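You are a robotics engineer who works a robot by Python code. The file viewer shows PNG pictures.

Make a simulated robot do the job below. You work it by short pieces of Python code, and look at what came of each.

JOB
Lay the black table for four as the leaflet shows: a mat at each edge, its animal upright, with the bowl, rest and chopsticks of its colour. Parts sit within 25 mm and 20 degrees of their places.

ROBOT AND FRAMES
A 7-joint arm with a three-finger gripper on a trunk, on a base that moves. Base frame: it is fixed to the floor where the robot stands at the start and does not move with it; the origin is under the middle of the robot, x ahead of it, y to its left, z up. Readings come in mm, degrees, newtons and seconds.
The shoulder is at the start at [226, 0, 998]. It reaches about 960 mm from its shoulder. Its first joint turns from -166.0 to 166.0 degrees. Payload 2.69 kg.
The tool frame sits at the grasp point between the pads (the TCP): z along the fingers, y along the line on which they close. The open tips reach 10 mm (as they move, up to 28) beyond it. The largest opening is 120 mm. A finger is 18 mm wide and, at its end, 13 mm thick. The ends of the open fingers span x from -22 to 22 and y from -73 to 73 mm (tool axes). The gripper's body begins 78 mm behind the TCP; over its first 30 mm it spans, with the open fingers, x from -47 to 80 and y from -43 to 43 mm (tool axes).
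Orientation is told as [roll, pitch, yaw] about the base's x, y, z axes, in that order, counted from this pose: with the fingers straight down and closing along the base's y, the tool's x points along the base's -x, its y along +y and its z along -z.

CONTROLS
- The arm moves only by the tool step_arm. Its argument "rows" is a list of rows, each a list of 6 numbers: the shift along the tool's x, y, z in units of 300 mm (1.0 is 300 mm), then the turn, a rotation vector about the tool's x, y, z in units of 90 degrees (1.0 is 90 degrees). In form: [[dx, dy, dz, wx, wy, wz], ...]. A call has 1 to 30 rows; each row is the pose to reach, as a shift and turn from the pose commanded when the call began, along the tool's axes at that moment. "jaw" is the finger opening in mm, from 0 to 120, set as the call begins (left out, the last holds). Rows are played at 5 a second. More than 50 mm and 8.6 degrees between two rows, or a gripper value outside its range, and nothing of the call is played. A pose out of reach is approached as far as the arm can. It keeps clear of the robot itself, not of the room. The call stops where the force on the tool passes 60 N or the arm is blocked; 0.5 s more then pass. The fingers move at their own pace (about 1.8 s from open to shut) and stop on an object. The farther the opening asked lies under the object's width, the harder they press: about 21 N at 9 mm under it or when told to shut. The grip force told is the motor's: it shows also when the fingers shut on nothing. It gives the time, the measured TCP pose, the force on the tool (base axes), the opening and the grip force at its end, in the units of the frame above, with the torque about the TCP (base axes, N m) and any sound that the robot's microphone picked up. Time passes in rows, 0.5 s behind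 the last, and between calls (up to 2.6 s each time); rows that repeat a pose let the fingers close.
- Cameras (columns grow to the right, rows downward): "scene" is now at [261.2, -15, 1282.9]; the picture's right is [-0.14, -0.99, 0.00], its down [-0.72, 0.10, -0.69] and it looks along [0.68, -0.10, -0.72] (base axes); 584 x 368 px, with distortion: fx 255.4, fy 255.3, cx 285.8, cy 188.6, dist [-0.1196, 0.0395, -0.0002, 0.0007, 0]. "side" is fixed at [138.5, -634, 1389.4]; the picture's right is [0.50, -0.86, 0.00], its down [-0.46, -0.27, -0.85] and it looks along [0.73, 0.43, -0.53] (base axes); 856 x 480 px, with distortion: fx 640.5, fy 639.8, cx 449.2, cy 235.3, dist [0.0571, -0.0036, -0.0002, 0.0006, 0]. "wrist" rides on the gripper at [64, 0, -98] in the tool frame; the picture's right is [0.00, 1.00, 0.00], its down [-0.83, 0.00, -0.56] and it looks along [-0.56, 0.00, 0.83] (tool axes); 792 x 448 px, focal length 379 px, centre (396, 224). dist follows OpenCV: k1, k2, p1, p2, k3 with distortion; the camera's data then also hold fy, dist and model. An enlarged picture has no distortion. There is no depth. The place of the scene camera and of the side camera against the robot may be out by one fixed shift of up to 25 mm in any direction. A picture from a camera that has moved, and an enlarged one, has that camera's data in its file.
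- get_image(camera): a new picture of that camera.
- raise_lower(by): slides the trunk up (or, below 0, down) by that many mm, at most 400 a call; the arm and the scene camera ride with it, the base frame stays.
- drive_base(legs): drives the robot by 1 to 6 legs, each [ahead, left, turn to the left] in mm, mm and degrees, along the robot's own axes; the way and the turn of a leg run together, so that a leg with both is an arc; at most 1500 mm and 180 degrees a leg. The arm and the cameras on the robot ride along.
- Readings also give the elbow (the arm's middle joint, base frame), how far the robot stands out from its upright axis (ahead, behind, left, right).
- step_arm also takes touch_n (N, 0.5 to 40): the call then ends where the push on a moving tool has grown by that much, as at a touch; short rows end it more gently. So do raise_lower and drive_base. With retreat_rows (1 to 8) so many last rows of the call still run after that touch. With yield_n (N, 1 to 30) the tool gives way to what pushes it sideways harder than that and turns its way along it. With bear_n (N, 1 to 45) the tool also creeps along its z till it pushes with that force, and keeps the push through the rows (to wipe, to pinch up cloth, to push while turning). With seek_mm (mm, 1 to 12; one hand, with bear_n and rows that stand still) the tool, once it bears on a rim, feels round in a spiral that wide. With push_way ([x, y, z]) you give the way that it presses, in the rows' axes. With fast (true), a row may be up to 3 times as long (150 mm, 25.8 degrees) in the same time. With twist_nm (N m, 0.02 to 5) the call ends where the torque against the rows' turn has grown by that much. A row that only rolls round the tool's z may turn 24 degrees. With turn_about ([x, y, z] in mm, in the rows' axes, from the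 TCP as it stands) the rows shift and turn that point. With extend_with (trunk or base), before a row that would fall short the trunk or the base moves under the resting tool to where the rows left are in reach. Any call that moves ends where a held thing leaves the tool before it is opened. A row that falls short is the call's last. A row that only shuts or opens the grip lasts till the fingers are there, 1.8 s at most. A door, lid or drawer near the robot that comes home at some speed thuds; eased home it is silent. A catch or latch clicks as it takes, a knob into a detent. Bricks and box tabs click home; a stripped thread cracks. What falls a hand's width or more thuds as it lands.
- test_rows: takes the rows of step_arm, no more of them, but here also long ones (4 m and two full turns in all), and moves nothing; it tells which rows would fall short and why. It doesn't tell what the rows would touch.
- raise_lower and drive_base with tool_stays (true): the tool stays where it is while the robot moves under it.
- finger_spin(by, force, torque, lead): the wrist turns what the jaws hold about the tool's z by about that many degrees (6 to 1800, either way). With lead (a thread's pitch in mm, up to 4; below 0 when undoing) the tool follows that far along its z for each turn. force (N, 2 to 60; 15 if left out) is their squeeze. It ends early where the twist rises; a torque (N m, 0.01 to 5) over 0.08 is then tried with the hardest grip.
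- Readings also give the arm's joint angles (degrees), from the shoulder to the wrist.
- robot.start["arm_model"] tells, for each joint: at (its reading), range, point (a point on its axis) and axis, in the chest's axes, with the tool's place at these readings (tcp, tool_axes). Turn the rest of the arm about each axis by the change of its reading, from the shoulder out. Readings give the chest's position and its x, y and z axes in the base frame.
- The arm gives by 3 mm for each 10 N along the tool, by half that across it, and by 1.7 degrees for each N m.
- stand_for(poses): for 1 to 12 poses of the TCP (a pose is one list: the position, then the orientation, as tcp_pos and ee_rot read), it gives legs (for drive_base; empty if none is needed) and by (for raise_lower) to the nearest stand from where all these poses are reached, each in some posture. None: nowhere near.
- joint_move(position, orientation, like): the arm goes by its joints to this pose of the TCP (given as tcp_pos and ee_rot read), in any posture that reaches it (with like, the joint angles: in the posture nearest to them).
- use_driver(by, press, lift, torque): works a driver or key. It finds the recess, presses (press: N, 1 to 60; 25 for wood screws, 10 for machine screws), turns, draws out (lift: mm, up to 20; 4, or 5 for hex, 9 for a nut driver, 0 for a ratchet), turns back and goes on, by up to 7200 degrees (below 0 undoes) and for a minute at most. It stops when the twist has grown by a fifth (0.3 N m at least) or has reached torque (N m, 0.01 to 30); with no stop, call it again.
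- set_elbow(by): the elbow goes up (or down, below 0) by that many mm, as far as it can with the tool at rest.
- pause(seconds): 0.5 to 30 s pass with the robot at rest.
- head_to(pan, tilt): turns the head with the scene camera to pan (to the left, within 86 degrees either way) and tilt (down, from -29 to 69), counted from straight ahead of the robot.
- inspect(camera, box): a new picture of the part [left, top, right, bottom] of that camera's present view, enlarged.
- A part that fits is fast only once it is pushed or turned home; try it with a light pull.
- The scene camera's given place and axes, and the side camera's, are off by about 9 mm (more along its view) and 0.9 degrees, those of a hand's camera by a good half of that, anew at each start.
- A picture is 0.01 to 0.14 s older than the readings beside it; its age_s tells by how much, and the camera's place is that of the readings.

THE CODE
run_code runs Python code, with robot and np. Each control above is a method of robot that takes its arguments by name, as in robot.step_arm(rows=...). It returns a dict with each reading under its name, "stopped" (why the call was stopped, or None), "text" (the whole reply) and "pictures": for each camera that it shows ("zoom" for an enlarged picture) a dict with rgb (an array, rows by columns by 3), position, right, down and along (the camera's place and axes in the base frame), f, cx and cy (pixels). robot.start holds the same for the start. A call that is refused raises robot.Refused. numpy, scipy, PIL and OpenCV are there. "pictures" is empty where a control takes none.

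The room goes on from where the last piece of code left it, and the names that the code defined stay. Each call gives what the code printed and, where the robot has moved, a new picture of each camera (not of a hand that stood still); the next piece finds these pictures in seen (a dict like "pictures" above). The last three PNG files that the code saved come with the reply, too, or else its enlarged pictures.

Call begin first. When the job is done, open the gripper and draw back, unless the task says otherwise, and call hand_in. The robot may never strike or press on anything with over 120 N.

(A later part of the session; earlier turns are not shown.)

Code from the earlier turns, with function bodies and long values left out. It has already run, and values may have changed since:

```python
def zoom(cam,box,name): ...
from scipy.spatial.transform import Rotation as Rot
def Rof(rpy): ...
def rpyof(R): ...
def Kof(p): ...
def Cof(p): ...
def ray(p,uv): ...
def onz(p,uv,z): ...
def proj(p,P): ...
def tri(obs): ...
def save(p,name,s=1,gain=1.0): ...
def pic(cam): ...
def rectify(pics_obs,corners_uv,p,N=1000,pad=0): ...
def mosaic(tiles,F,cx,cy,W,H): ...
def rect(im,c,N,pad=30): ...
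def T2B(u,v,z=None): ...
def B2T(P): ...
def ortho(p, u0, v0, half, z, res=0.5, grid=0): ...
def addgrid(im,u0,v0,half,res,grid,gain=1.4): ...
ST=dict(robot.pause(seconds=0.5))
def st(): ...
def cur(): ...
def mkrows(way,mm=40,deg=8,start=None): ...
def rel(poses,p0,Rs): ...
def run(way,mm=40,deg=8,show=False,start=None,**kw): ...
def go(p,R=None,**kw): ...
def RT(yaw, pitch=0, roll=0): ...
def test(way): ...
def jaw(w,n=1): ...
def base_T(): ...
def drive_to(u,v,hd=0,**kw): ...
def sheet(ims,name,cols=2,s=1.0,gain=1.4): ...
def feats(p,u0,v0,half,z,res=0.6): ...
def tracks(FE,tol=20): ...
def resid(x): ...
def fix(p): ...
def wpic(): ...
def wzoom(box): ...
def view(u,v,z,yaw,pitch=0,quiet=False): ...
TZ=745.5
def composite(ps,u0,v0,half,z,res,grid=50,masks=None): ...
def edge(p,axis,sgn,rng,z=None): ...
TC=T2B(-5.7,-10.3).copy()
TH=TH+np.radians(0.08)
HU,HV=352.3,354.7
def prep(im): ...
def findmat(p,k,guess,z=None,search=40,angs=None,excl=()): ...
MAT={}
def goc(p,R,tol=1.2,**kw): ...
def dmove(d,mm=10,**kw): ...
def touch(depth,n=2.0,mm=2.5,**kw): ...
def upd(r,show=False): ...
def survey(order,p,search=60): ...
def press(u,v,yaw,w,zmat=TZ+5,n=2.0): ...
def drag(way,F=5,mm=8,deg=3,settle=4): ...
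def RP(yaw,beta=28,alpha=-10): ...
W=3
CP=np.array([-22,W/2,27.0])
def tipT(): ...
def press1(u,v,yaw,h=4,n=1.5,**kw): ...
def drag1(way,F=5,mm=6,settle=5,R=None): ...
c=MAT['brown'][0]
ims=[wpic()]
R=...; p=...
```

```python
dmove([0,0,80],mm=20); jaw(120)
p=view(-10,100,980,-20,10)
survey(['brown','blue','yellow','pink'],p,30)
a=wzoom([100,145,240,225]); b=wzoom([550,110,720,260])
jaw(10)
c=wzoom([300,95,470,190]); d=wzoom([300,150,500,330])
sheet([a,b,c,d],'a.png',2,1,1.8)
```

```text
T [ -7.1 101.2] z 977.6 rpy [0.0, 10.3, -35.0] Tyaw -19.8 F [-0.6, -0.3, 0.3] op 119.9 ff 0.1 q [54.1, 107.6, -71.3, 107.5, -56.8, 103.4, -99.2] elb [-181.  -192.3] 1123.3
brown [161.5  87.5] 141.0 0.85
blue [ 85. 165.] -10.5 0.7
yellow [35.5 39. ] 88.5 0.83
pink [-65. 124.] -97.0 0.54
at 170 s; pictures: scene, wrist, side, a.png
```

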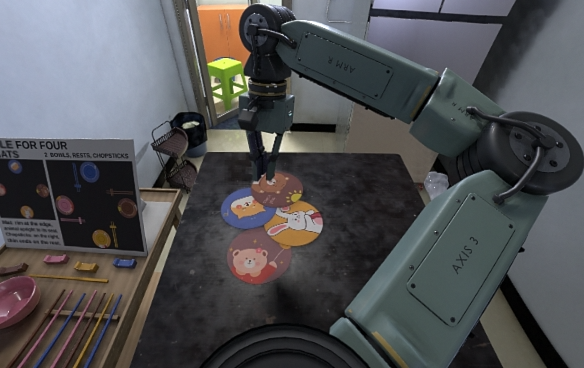

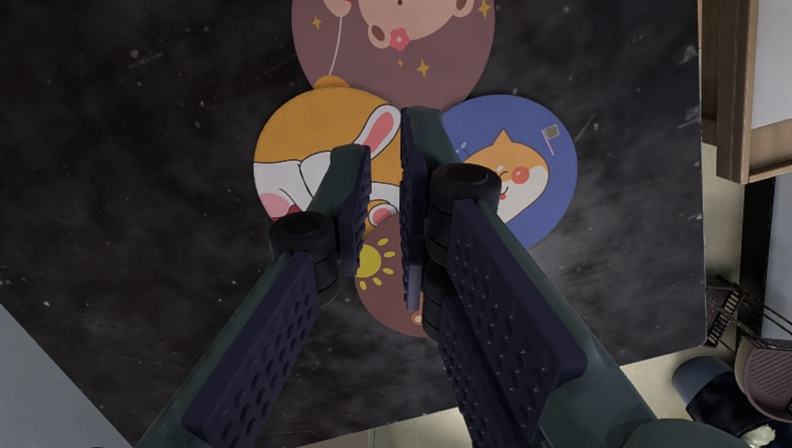

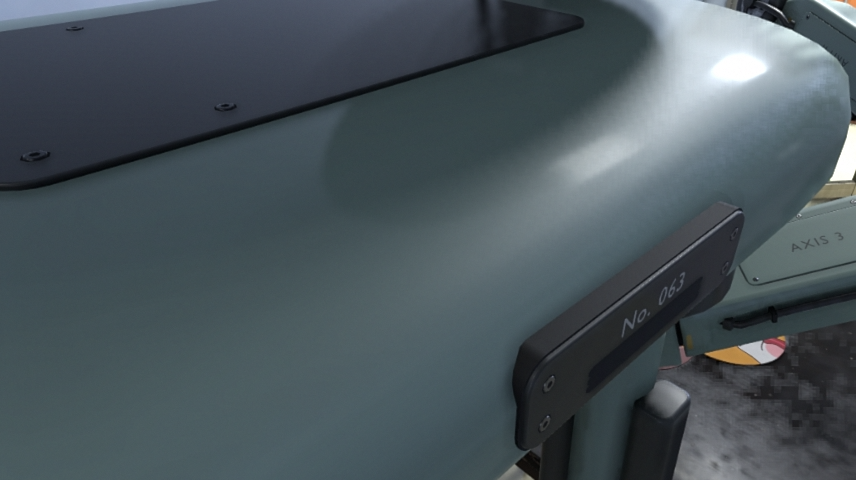

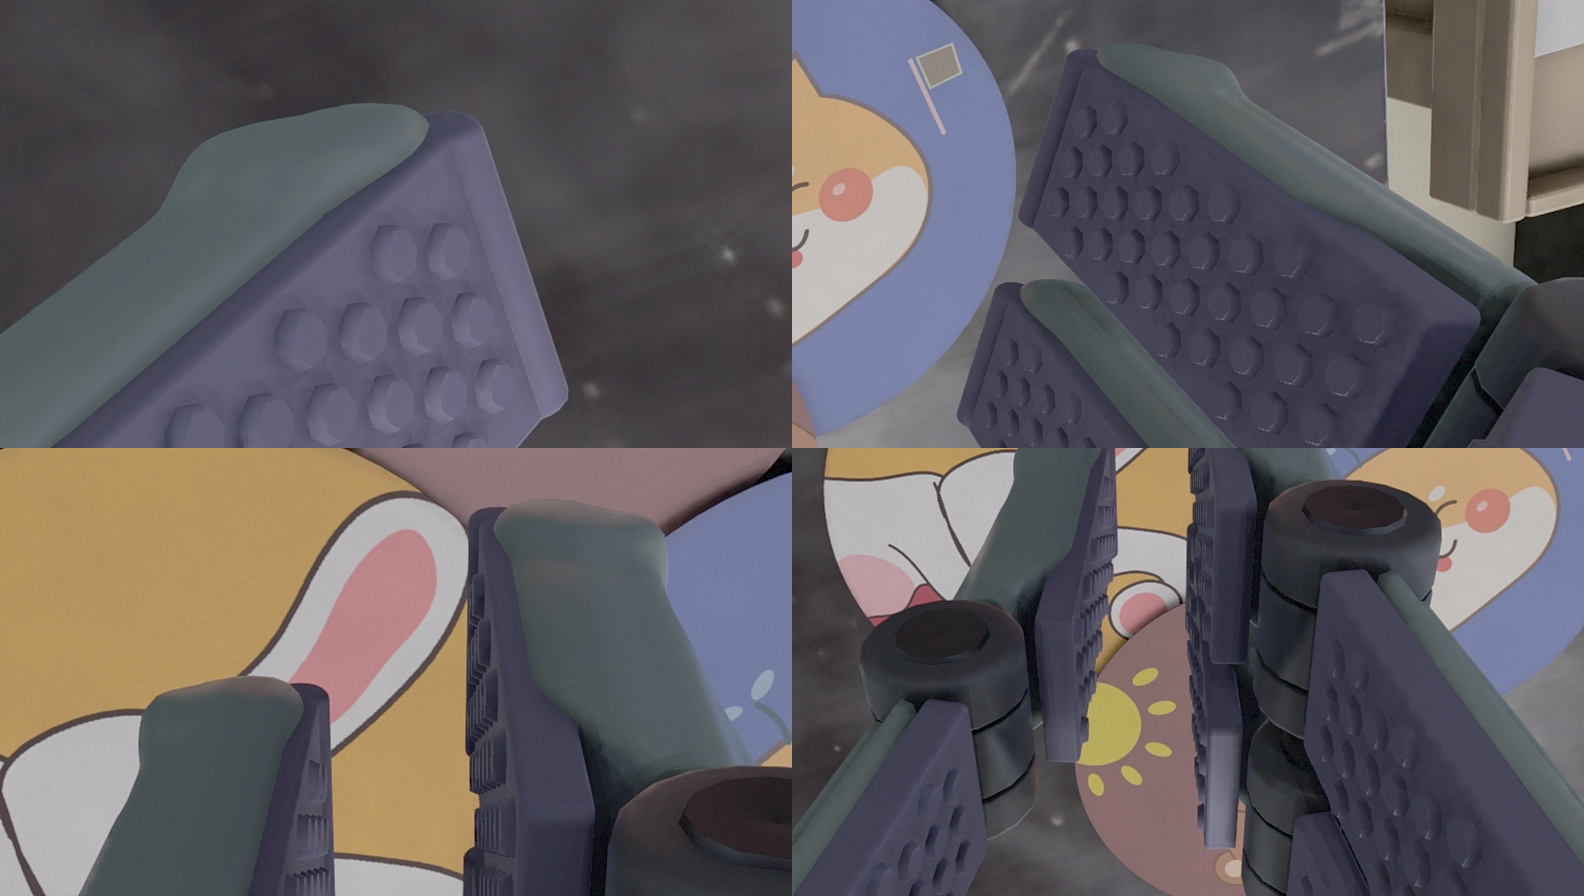

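```python
def RD(yaw,a=0.95,b=0.55):
    d=np.array([-a,-b,1.]); d/=np.linalg.norm(d)
    ax=np.cross(d,[0,0,1.]); ang=np.arccos(d[2])
    return RT(yaw)@Rot.from_rotvec(ax/np.linalg.norm(ax)*ang).as_matrix()
W=2; CP=np.array([-22,W/2,27.0])
R=RD(-90)
for nm,pt in dict(padA=(-22,W/2,27),shellA=(-22,W/2+13,27),th_in=(-9,-W/2,27),th_out=(-9,-W/2-13,27),body=(-47,-43,-78),knuckle=(-11,-30,-15)).items(): print(nm,R@np.array(pt))
print('z axis in T',B2T(TC+R[:2,2]*100),R[2,2])
def press1(u,v,R,h=4,n=1.5):
    go(T2B(u,v,TZ+h+45)-R@CP,R,jaw=float(W))
    if abs(ST['opening']-W)>2.5: jaw(W)
    goc(T2B(u,v,TZ+h+7)-R@CP,R)
    r=touch(18,n,mm=1.5); print('tip',tipT())
    return r
c=MAT['brown'][0]
for y in (-30,-60,-90,-120):
    R=RD(y); print(y,B2T(TC+R[:2,2]*100),test([(T2B(c[0]+40,c[1],TZ+40)-R@CP,R),(T2B(c[0]+60,c[1]-150,TZ)-R@CP,R)]))
```

```text
padA [ 13.7  -3.2 -31.9]
shellA [ 24.7  -8.1 -27.1]
th_in [ 12.8   7.5 -24.3]
th_out [  1.7  12.4 -29.1]
body [-80.4 -60.3   6.5]
knuckle [-34.   -4.9  -8. ]
z axis in T [37. 64.] -0.6734350297014736
-30 [-36.9  64.1] would fall short: row 2 (row 2: joint 6 at its end (1 is at the shoulder); short by 87.0 mm and 0.0 degrees; no clear posture reaches the last pose from here; it does with the base 200.0 mm ahead and 0.0 to the left; it does with the tool turned by [-3.0, -21.0, -21.0] degrees about the base axes; with extend_with the robot looks for a place from which the rows are in reach)
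-60 [ 0.1 73.9] every row is in reach
-90 [37. 64.] every row is in reach
-120 [64.1 36.9] every row is in reach
at 170 s; pictures: scene, wrist, side
```

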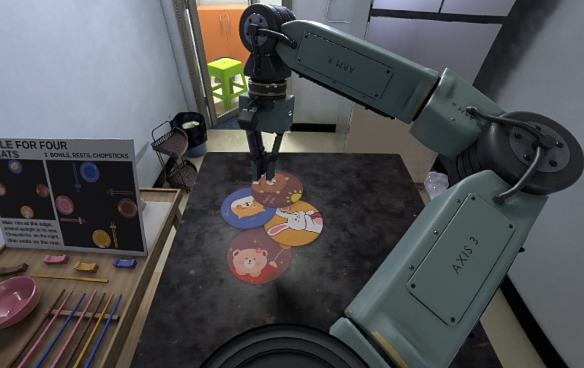

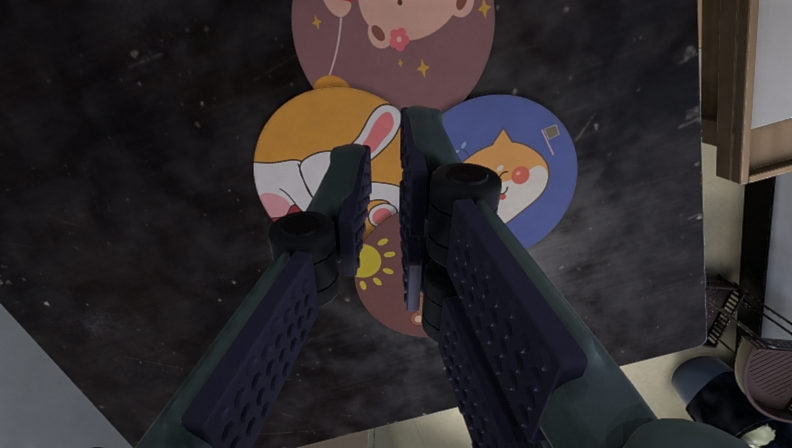

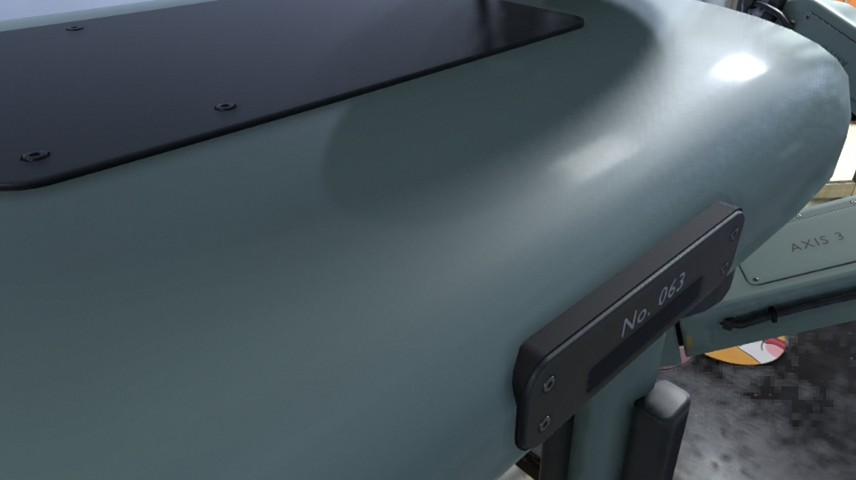

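```python
R=RD(-105)
go(T2B(c[0]+45,c[1],TZ+100)-R@CP,R,jaw=float(W),show=True)
assert ST['elbow'][2]>930
press1(c[0]+45,c[1]-5,R); st()
ims=[wpic()]
for i in range(3):
    t,_=tipT(); drag1([(t[0]+5,t[1]-12)],F=5,mm=4,settle=5 if i==0 else 0); ims.append(wpic())
sheet(ims,'a.png')
```

```text
T [192.2  88.6] z 877.6 rpy [28.8, 40.0, -109.5] Tyaw -94.3 F [-0.3, 0.3, -0.5] op 0.0 ff 17.3 q [65.2, 92.1, -86.6, 107.0, -83.6, 44.9, -34.4] elb [-221.7 -247.5] 1016.1
STOP: stopped in row 9: the force on the tool changed by as much as was asked; the commanded pose now lies on the ro
tip (array([205.,  84.]), np.float64(3.1))
T [191.6  87.1] z 780.6 rpy [28.3, 39.9, -110.2] Tyaw -95.0 F [0.0, -0.6, 1.6] op 0.0 ff 16.9 q [65.1, 85.5, -95.8, 106.4, -92.3, 38.3, -34.6] elb [-221.1 -249.7] 969.5
tip (array([210.3,  74.7]), np.float64(2.4)) F [0.6, 1.5, 4.0]
tip (array([215.2,  61.5]), np.float64(1.7)) F [-1.2, 2.0, 5.0]
tip (array([221.1,  49.2]), np.float64(1.3)) F [-0.5, 1.1, 4.1]
at 183 s; pictures: scene, wrist, side, a.png
```

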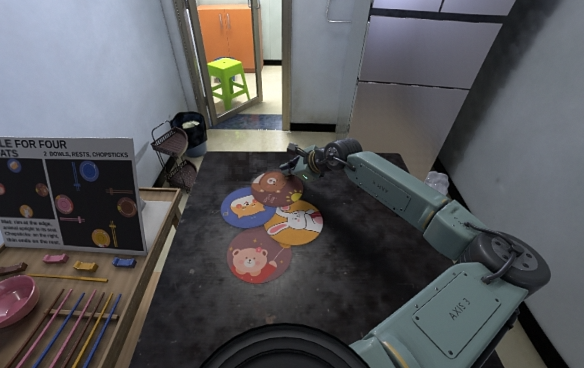

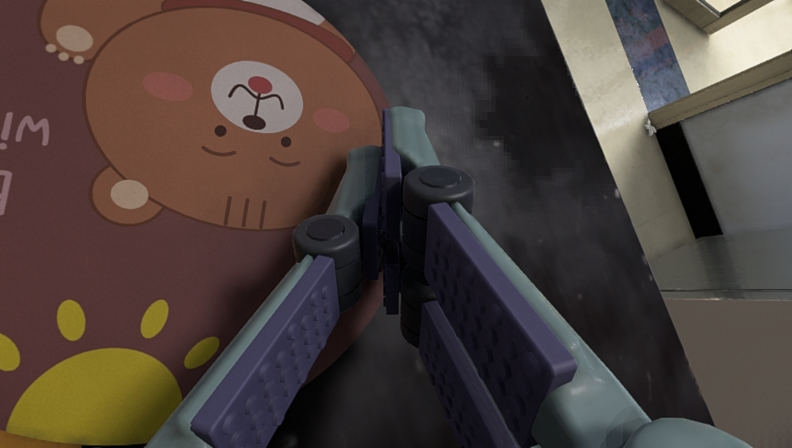

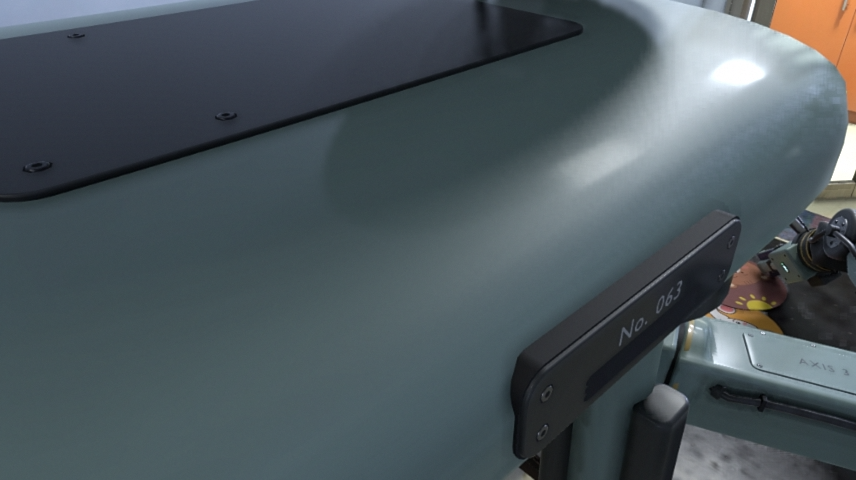

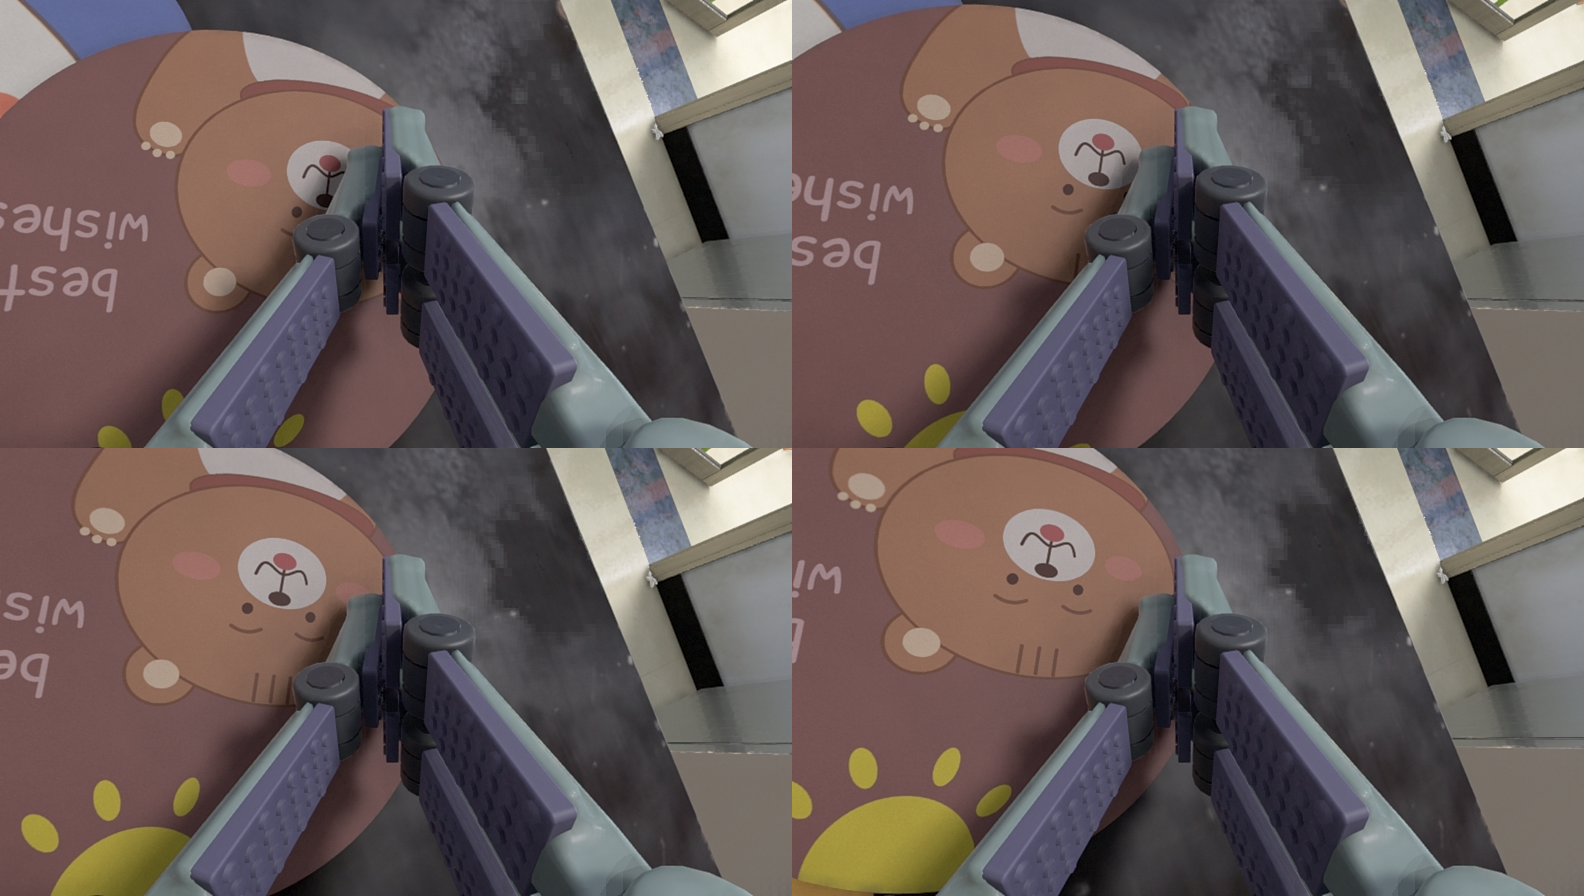

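```python
dmove([0,0,90],mm=25); go(T2B(100,90,900),RT(-70),jaw=120.)
p=view(-10,100,980,-20,10)
survey(['brown','blue','yellow','pink'],p,30)
RM=80.0
def reach(w): return float(np.interp(w,[0,10,30,40,60,80,100,110,120],[27,27.3,28,28,27.5,25,19.5,15.5,10]))
def groove(c,phi,w,z,side=-1):
    # side=-1: push with the tool's -x side (camera behind); +1: with the +x side
    L=np.hypot(13,w); h=np.sqrt(RM**2-L*L/4); n=np.array([side*w,-13.,0])/L
    C=np.array([side*15.5,0,0])+h*n
    dl=np.degrees(np.arctan2(13,w))
    yaw=phi+dl if side<0 else phi+180-dl
    R=RT(yaw); P=T2B(c[0],c[1],z)-R@C
    return P,R
def dirv(phi): return np.array([np.cos(np.radians(phi)),np.sin(np.radians(phi))])
def arc(c0,phi0,length,dphi,step=8):
    n=max(1,int(np.ceil(max(length/step,abs(dphi)/4)))); out=[]; c=np.array(c0,float)
    for i in range(n):
        c=c+dirv(phi0+dphi*(i+.5)/n)*length/n; out.append((c.copy(),phi0+dphi*(i+1)/n))
    return out
def setdown(c,phi,w,h=0,gap=8,side=-1,via=None):
    z=TZ+h+reach(w); P,R=groove(np.array(c)-gap*dirv(phi),phi,w,z,side)
    go(P+[0,0,45],R,jaw=float(w))
    if abs(ST['opening']-w)>2: jaw(w)
    goc(P+[0,0,8],R); touch(16,1.8,mm=1.5); print('tips over table %.1f'%(ST['tcp_pos'][2]-reach(w)-TZ)); st()
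def push(path,w,side=-1,F=2.5,settle=3):
    if settle: upd(robot.step_arm(rows=[[0]*6]*settle,bear_n=F))
    for i in range(0,len(path),28):
        z=ST['tcp_pos'][2]
        r=run([groove(c,ph,w,z,side) for c,ph in path[i:i+28]],mm=14,deg=6,bear_n=F)
        if r['stopped']: break
    st()
c=MAT['brown'][0]
setdown(c,-46,40,h=5); ims=[wpic()]
push(arc(c-8*dirv(-46),-46,40,0,5),40); ims.append(wpic())
sheet(ims,'a.png')
```

```text
T [-8.2 99.3] z 978.9 rpy [0.0, 10.1, -35.2] Tyaw -20.0 F [-0.3, 0.9, 0.7] op 119.6 ff 0.1 q [54.0, 106.4, -69.9, 107.4, -57.5, 105.0, -98.6] elb [-180.3 -193.3] 1113.8
brown [161.5  87.5] 140.5 0.84
blue [ 85.  165.5] -10.5 0.69
yellow [35.5 39.5] 88.5 0.83
pink [-65.  124.5] -97.0 0.53
STOP: stopped in row 7: the force on the tool changed by as much as was asked; the commanded pose now lies on the ro
tips over table 5.7
T [ 88.1 156.5] z 779.2 rpy [0.0, 0.1, -43.4] Tyaw -28.2 F [0.6, -0.3, 1.5] op 39.4 ff 0.1 q [40.8, 96.0, -92.8, 103.4, -84.7, 86.0, -89.5] elb [-110.9 -148.3] 1039.6
T [116.7 129.7] z 779.0 rpy [0.1, 0.0, -43.3] Tyaw -28.1 F [-1.7, 0.3, 5.1] op 39.4 ff 0.5 q [41.7, 95.7, -93.1, 98.0, -84.7, 86.2, -95.9] elb [-109.8 -150.3] 1037.1
at 197 s; pictures: scene, wrist, side, a.png
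```

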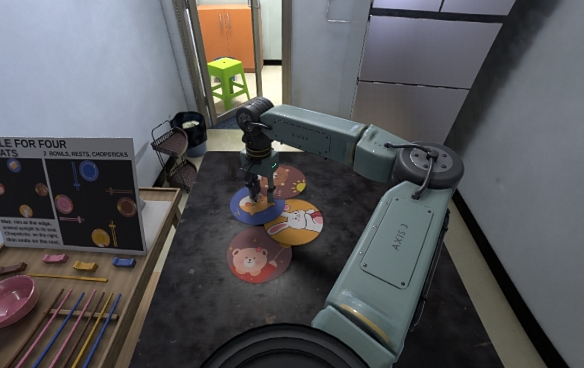

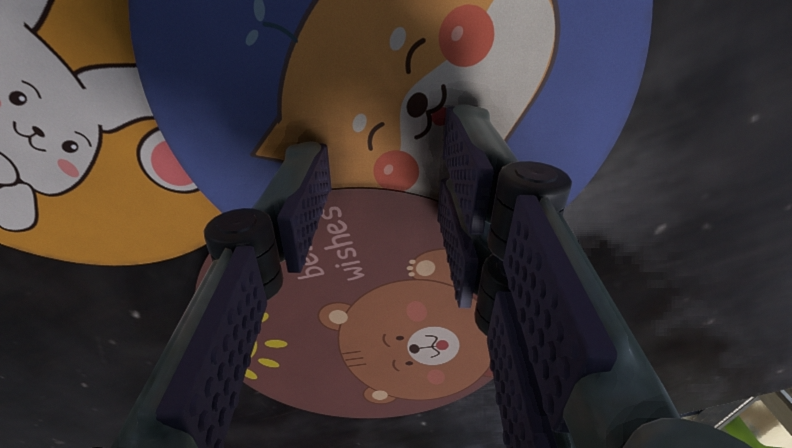

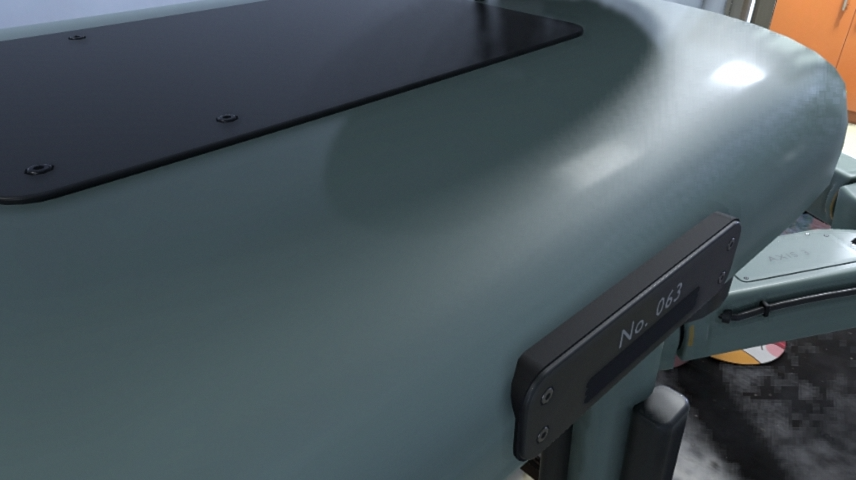

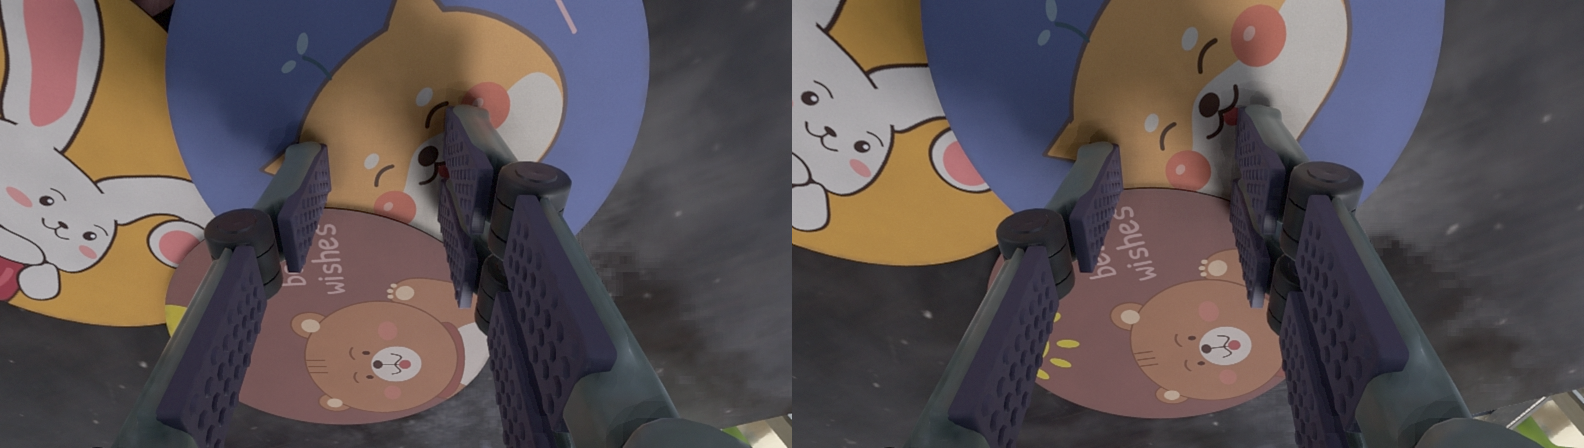

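```python
for i in range(4):
    dmove([0,0,0.8]); upd(robot.pause(seconds=0.5)); print(ST['tcp_pos'][2],ST['mean force'])
    if ST['mean force'][2]<0.5: break
ims=[wpic()]
for i in range(2):
    d=T2B(*(25*dirv(-46)))-TC
    dmove([d[0],d[1],0],mm=5); st(); ims.append(wpic())
sheet(ims,'a.png')
```

```text
778.8 [0.23, -0.07, 2.35]
780.0 [-0.14, 0.02, 0.71]
780.0 [0.2, 0.0, 0.74]
780.5 [-0.43, 0.04, 0.1]
T [132.6 109.9] z 780.8 rpy [0.0, 0.1, -43.4] Tyaw -28.2 F [-0.2, -0.5, 0.3] op 39.4 ff 0.0 q [42.0, 95.6, -93.1, 94.4, -84.5, 86.6, -99.7] elb [-113.6 -152.7] 1034.6
T [150.2  93.1] z 780.7 rpy [-0.1, 0.3, -43.3] Tyaw -28.1 F [-0.5, 0.5, 0.4] op 39.4 ff 0.1 q [42.1, 95.5, -93.2, 90.6, -84.4, 86.8, -103.6] elb [-114.4 -152.8] 1034.2
at 206 s; pictures: scene, wrist, side, a.png
```

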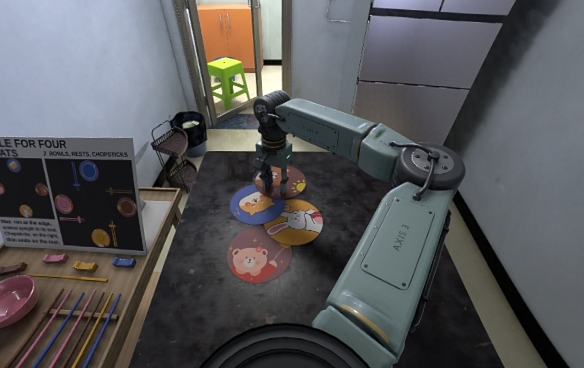

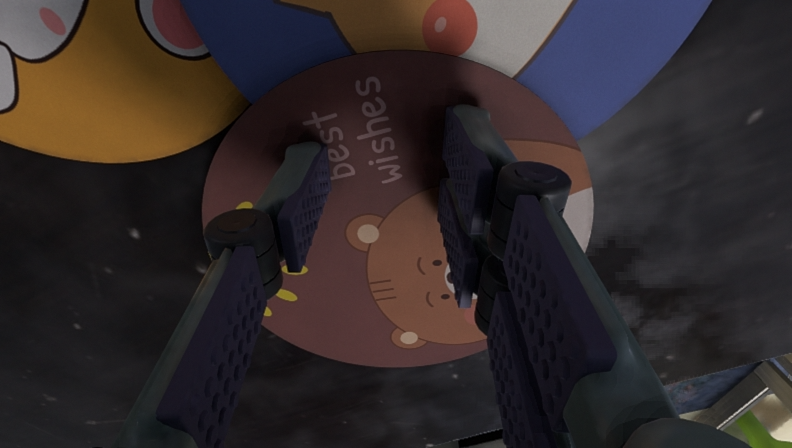

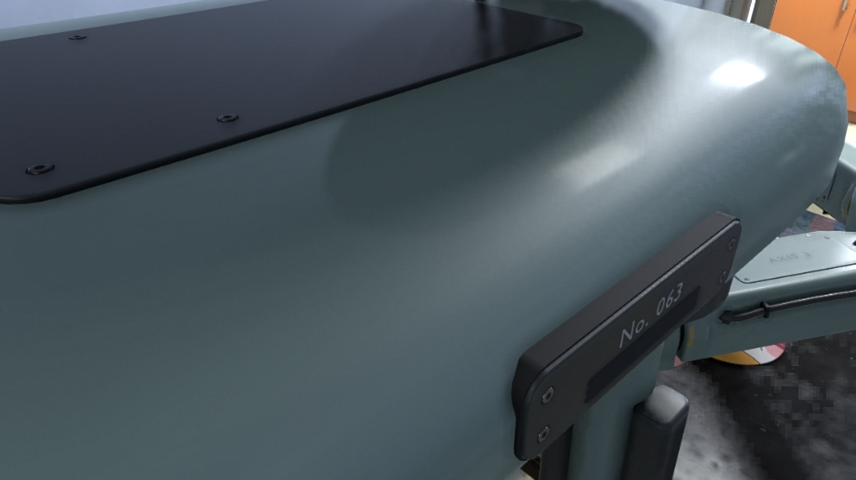

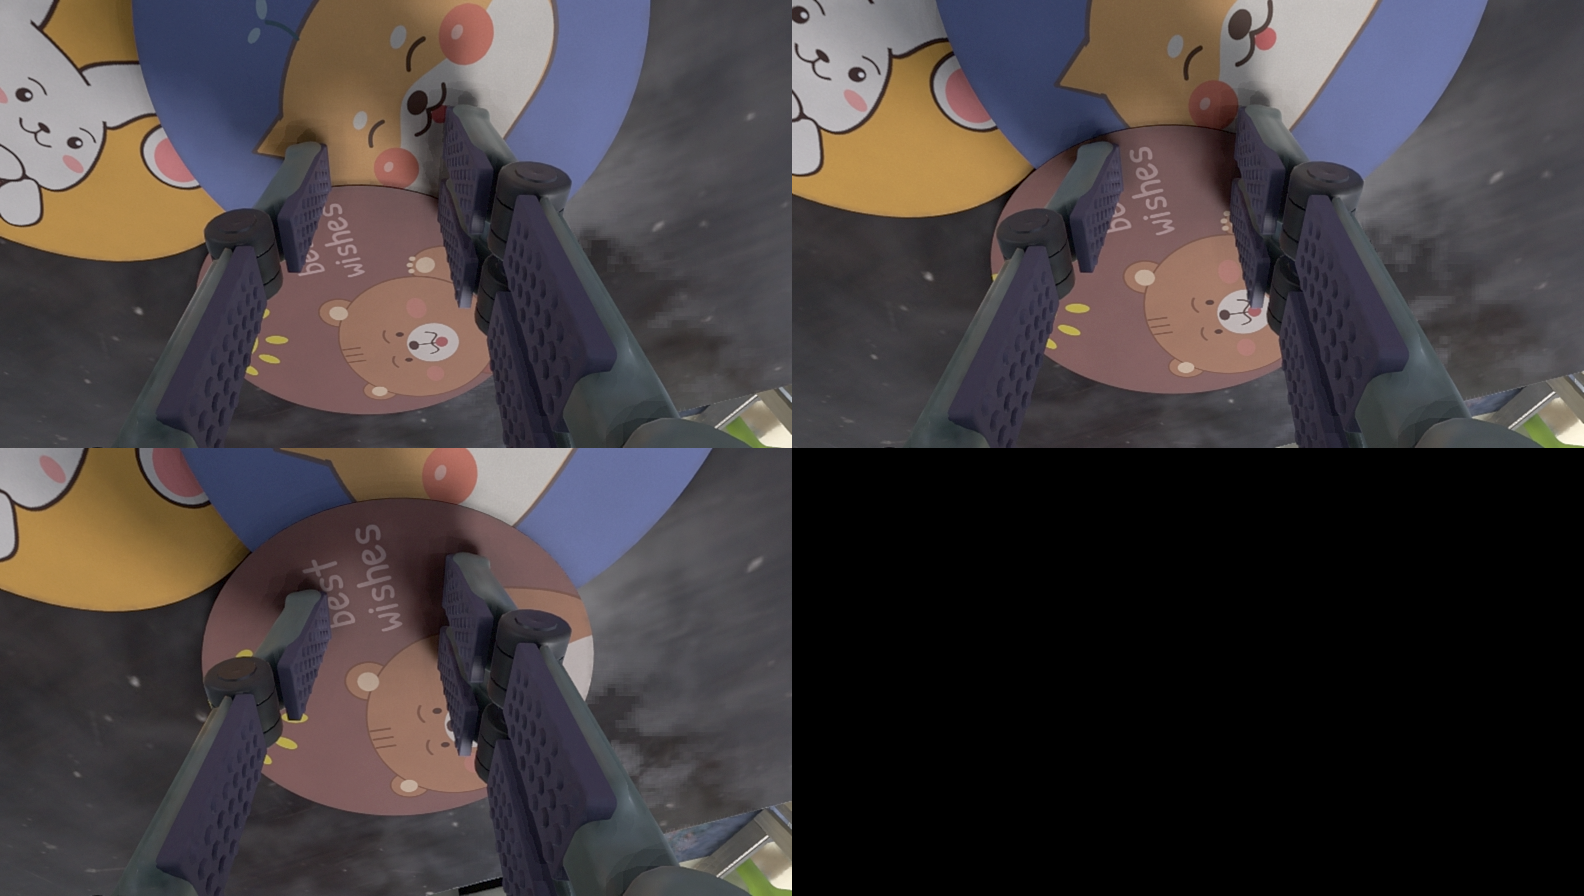

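```python
dmove([0,0,70],mm=25); jaw(120)
p=view(20,100,980,-20,10)
survey(['brown','blue','yellow','pink'],p,50)
save(composite([p],80,80,250,TZ+3,0.5),'a.png')
```

```text
T [19.6 97.1] z 980.4 rpy [0.1, 9.5, -35.1] Tyaw -19.9 F [0.7, -0.6, 0.3] op 120.0 ff 0.1 q [51.9, 107.7, -72.2, 102.0, -58.8, 104.9, -102.3] elb [-166.8 -185.7] 1121.9
brown [191.   79.5] 151.5 0.87
blue [ 97.  143.5] 1.0 0.69
yellow [35.  41.5] 88.0 0.83
pink [-64.5 126. ] -97.5 0.31
at 210 s; pictures: scene, wrist, side, a.png
```

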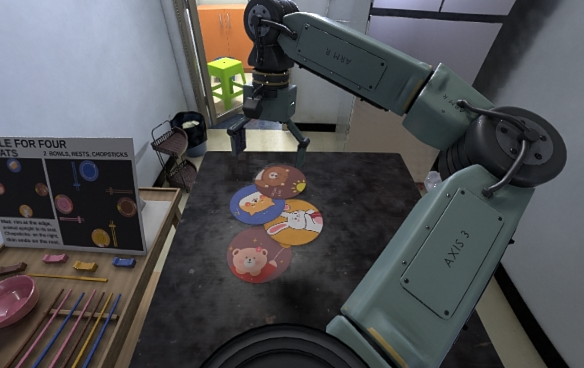

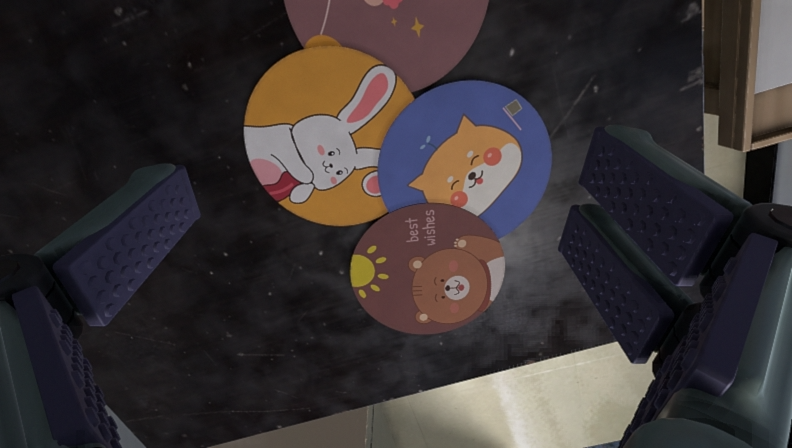

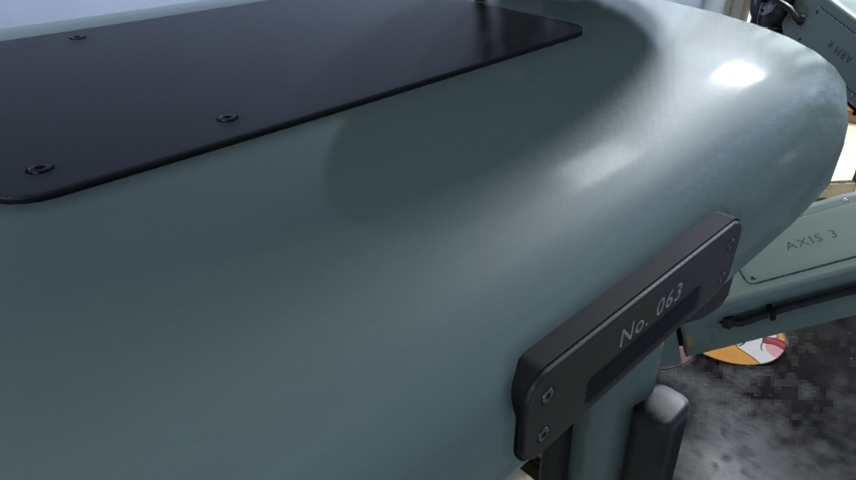

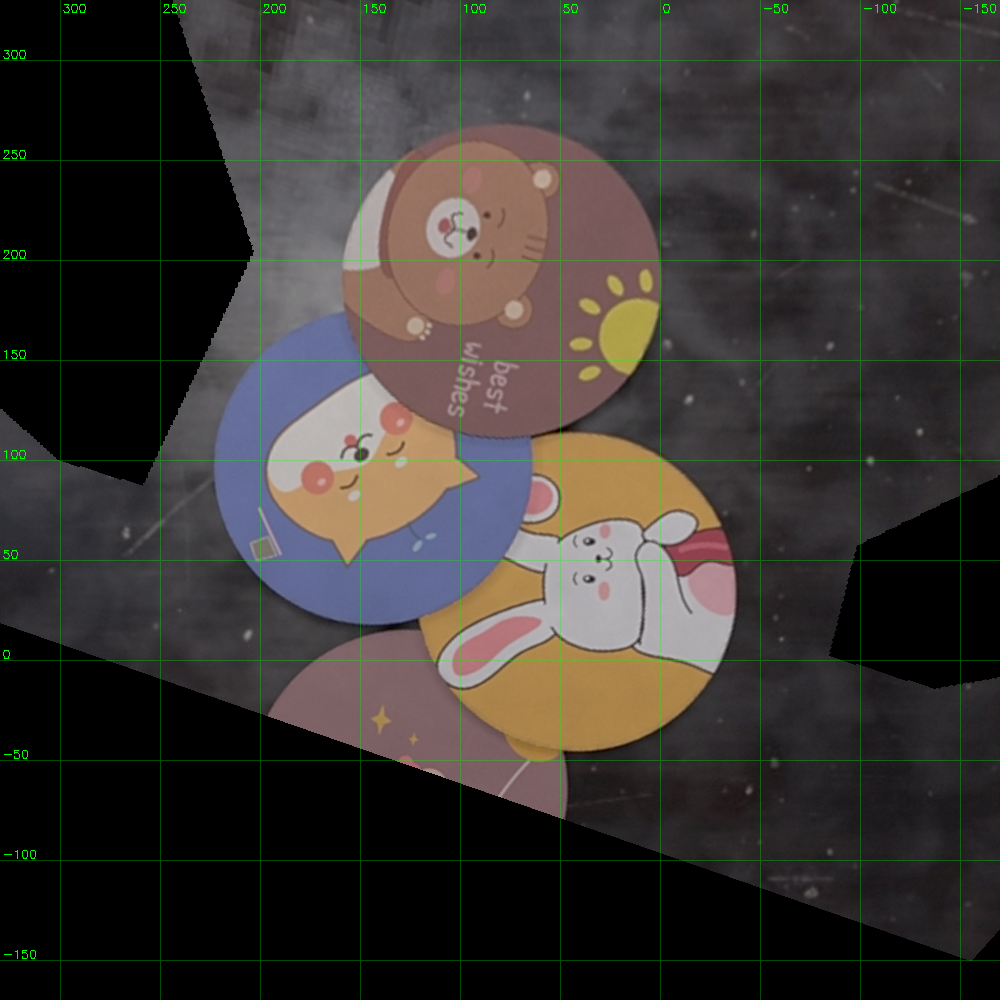

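```python
c=MAT['brown'][0]
setdown(c,-117,40,h=0); ims=[wpic()]
path=[(c-8*dirv(-117)*(1-i/3),-117) for i in range(1,4)]+[(c+dirv(-88)*s,-117+s*0.2) for s in range(5,41,5)]
push(path,40); ims.append(wpic())
sheet(ims,'a.png')
```

```text
STOP: stopped in row 8: the force on the tool changed by as much as was asked; the commanded pose now lies on the ro
tips over table 0.2
T [232.8 170.3] z 773.7 rpy [0.0, 0.0, -114.0] Tyaw -98.8 F [-0.4, -0.3, 1.0] op 39.2 ff 0.0 q [21.8, 98.4, -102.0, 64.7, -77.2, 82.9, -40.0] elb [-59.  -41.9] 1047.9
T [217.8 129.8] z 775.1 rpy [0.2, 0.1, -106.3] Tyaw -91.1 F [1.1, 1.6, 2.5] op 39.5 ff 0.1 q [29.0, 99.1, -101.3, 71.9, -77.7, 82.0, -47.7] elb [-74.  -82.5] 1048.0
at 219 s; pictures: scene, wrist, side, a.png
```

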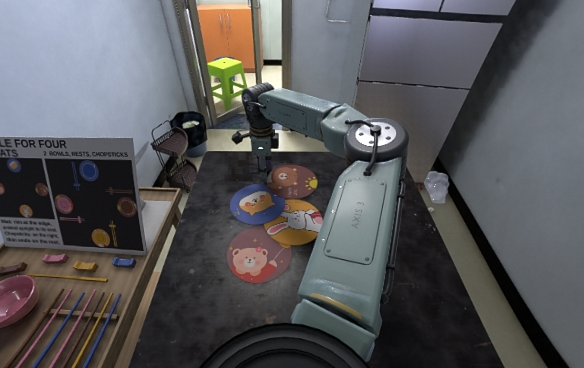

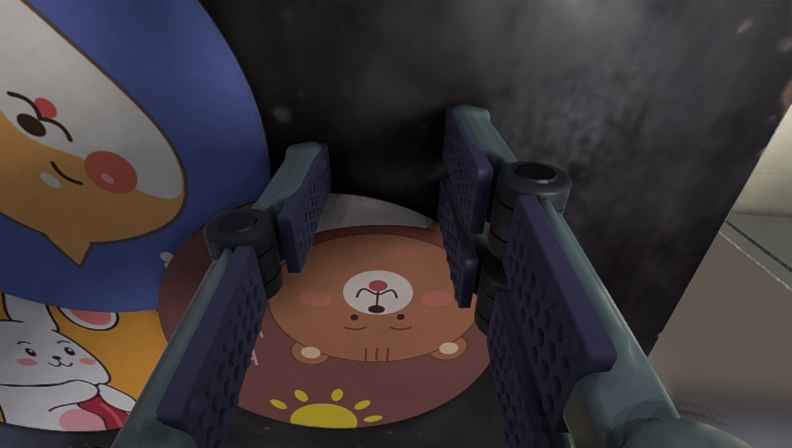

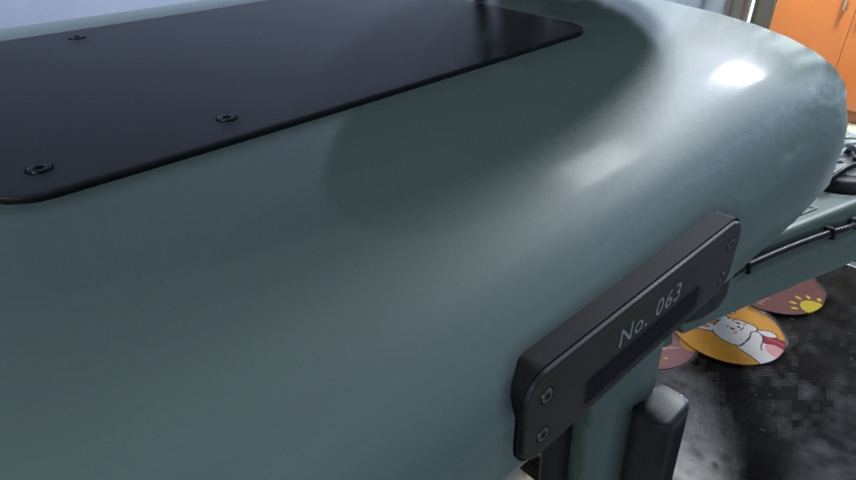

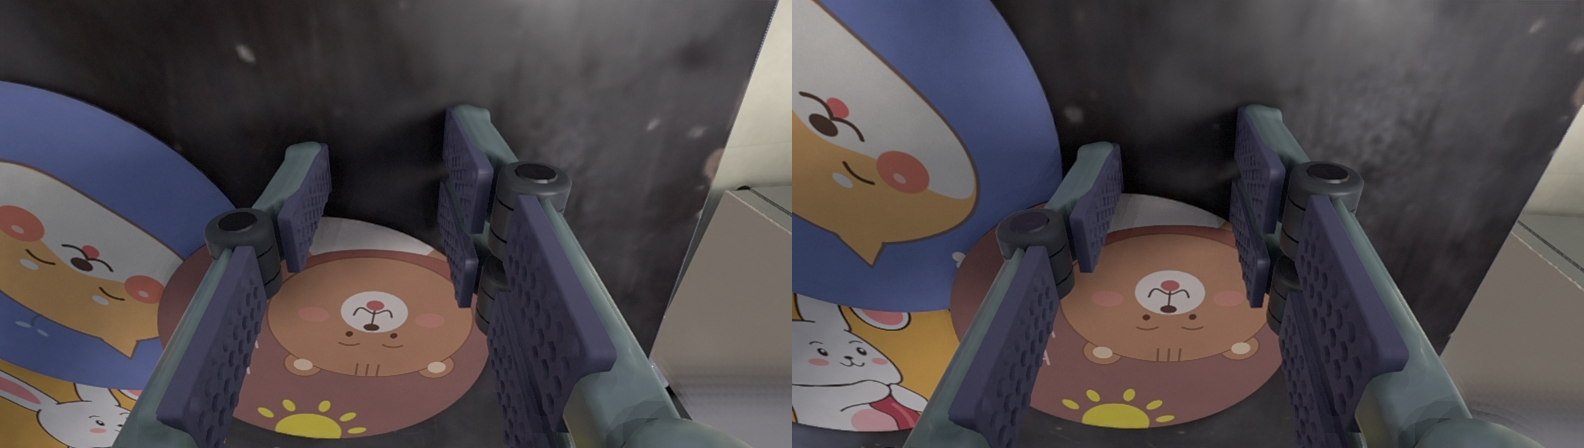

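```python
c1=c+dirv(-88)*40
path=[(c1+dirv(-84)*s,max(-109+s*0.3,-109) if s<60 else -91) for s in range(7,113,7)]
push(path,40,settle=0); a=wpic()
def lift(h=60):
    dmove([0,0,6],mm=3); dmove([0,0,h-6],mm=30)
lift(); jaw(120)
MAT['brown']=(path[-1][0],0)
p=view(40,20,1000,-40,10)
survey(['brown','blue','yellow'],p,50)
sheet([a,p],'a.png')
```

```text
T [199.6  20.3] z 774.7 rpy [0.2, 0.1, -88.2] Tyaw -73.0 F [1.1, 0.8, 2.4] op 39.2 ff 0.0 q [42.0, 99.1, -100.1, 77.4, -78.7, 82.1, -73.1] elb [-117.1 -151.9] 1049.5
T [41.3 27.2] z 997.8 rpy [-0.2, 9.8, -55.5] Tyaw -40.3 F [0.0, 0.0, 0.0] op 120.0 ff 0.1 q [60.1, 111.4, -74.3, 96.5, -56.5, 103.4, -95.6] elb [-208.6 -210.3] 1141.1
brown [204.1 -71.4] -180.0 0.95
blue [ 98. 141.] 1.0 0.76
yellow [35.5 39.5] 88.0 0.79
at 228 s; pictures: scene, wrist, side, a.png
```

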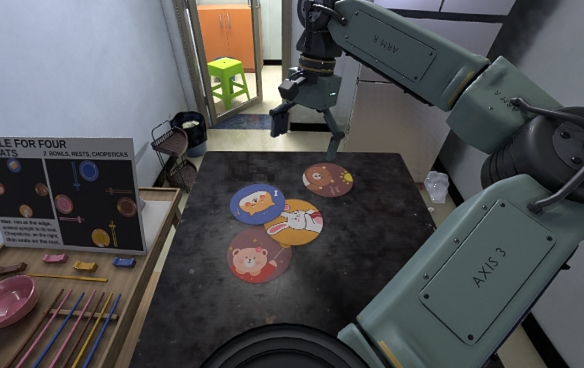

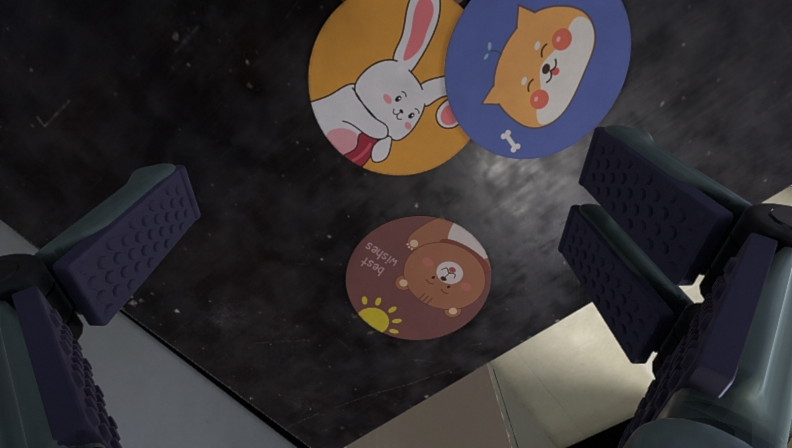

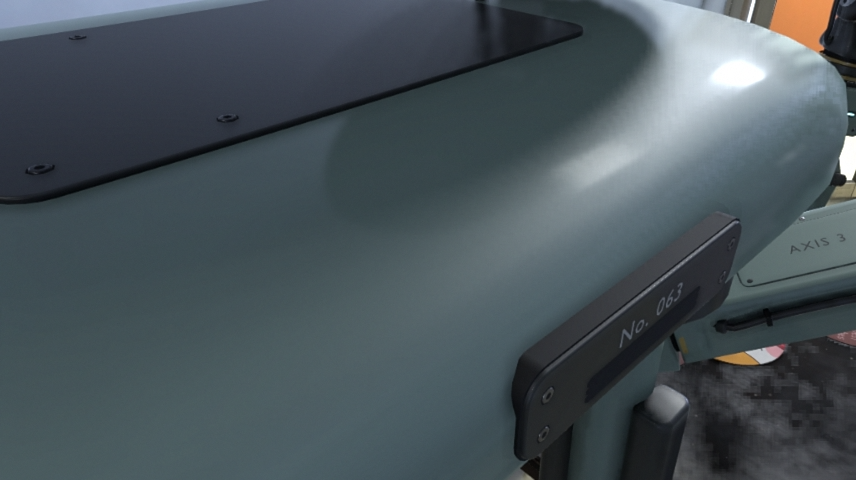

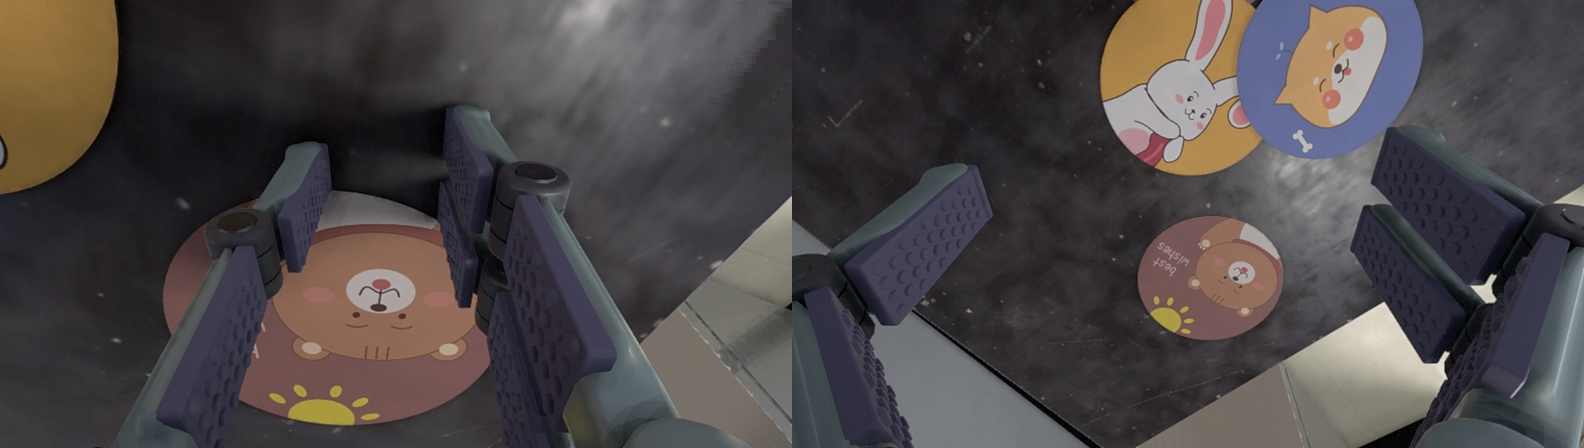

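```python
GOAL={'yellow':(-HU+84.5,0),'blue':(HU-84.5,0),'pink':(0,HV-84.5),'brown':(0,-HV+84.5)}
def wrap(a): return (a+180)%360-180
def plan_arc(c0,c1,dphi):
    d=np.array(c1)-c0; D=np.linalg.norm(d); ch=np.degrees(np.arctan2(d[1],d[0]))
    h=np.radians(abs(dphi))/2; L=D*(h/np.sin(h) if h>1e-3 else 1)
    return ch-dphi/2,L
def look(k,guess=None,yaw=None,search=45,z=930):
    g=np.array(MAT[k][0] if guess is None else guess)
    if yaw is None: yaw=wrap(ST['ee_rot'][2]-np.degrees(TH)+150)-150
    jaw(120); t=g-55*dirv(yaw)
    p=view(t[0],t[1],z,yaw,10,True)
    c,a,q=findmat(p,k,g,TZ+2.3,search); print(k,c,a,q)
    if q>0.45: MAT[k]=(c,a)
    return p
def turnto(yaw,pos=None):
    # turn through the joint-7 range (table yaw about -320..+20), never across its gap
    y0=wrap(ST['ee_rot'][2]-np.degrees(TH)+150)-150; y1=wrap(yaw+150)-150
    p0=cur()[0]; p1=p0 if pos is None else np.array(pos,float); n=int(abs(y1-y0)//80)+1
    return run([(p0+(p1-p0)*i/n,RT(y0+(y1-y0)*i/n)) for i in range(1,n+1)],mm=45,deg=8.3)
def move_mat(k,c1,dphi,w=105,side=-1,h=0):
    c0=MAT[k][0]; phi0,L=plan_arc(c0,c1,dphi)
    print('start heading %.0f length %.0f radius %.0f'%(phi0,L,L/max(1e-3,np.radians(abs(dphi)))))
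    P,R=groove(c0,phi0,w,TZ+100,side)
    turnto(rpyof(R)[2]-np.degrees(TH),P)
    setdown(c0,phi0,w,h,side=side)
    path=[(c0-4*dirv(phi0),phi0),(c0,phi0)]+arc(c0,phi0,L,dphi,7)
    push(path,w,side); a=wpic(); lift()
    b=look(k,c1); return a,b
c0=MAT['brown'][0]; mid=(c0+np.array(GOAL['brown']))/2
sheet(move_mat('brown',mid,-90),'a.png')
```

```text
start heading -91 length 158 radius 101
STOP: stopped in row 9: the force on the tool changed by as much as was asked; the commanded pose now lies on the ro
tips over table 0.0
T [205.5  10.2] z 763.0 rpy [-0.1, 0.3, -98.8] Tyaw -83.6 F [0.2, 0.1, 0.4] op 104.9 ff 0.2 q [41.9, 98.5, -101.6, 75.6, -78.4, 81.0, -64.5] elb [-114.2 -151.8] 1048.8
T [ 177.3 -170.7] z 765.1 rpy [0.0, 0.1, 170.7] Tyaw 185.9 F [1.0, -0.5, 1.9] op 105.7 ff 0.9 q [55.8, 101.3, -106.5, 71.5, -73.7, 78.3, 6.5] elb [-175.  -211.6] 1061.7
brown [ 128.6 -155.3] 103.5 0.95
at 245 s; pictures: scene, wrist, side, a.png
```

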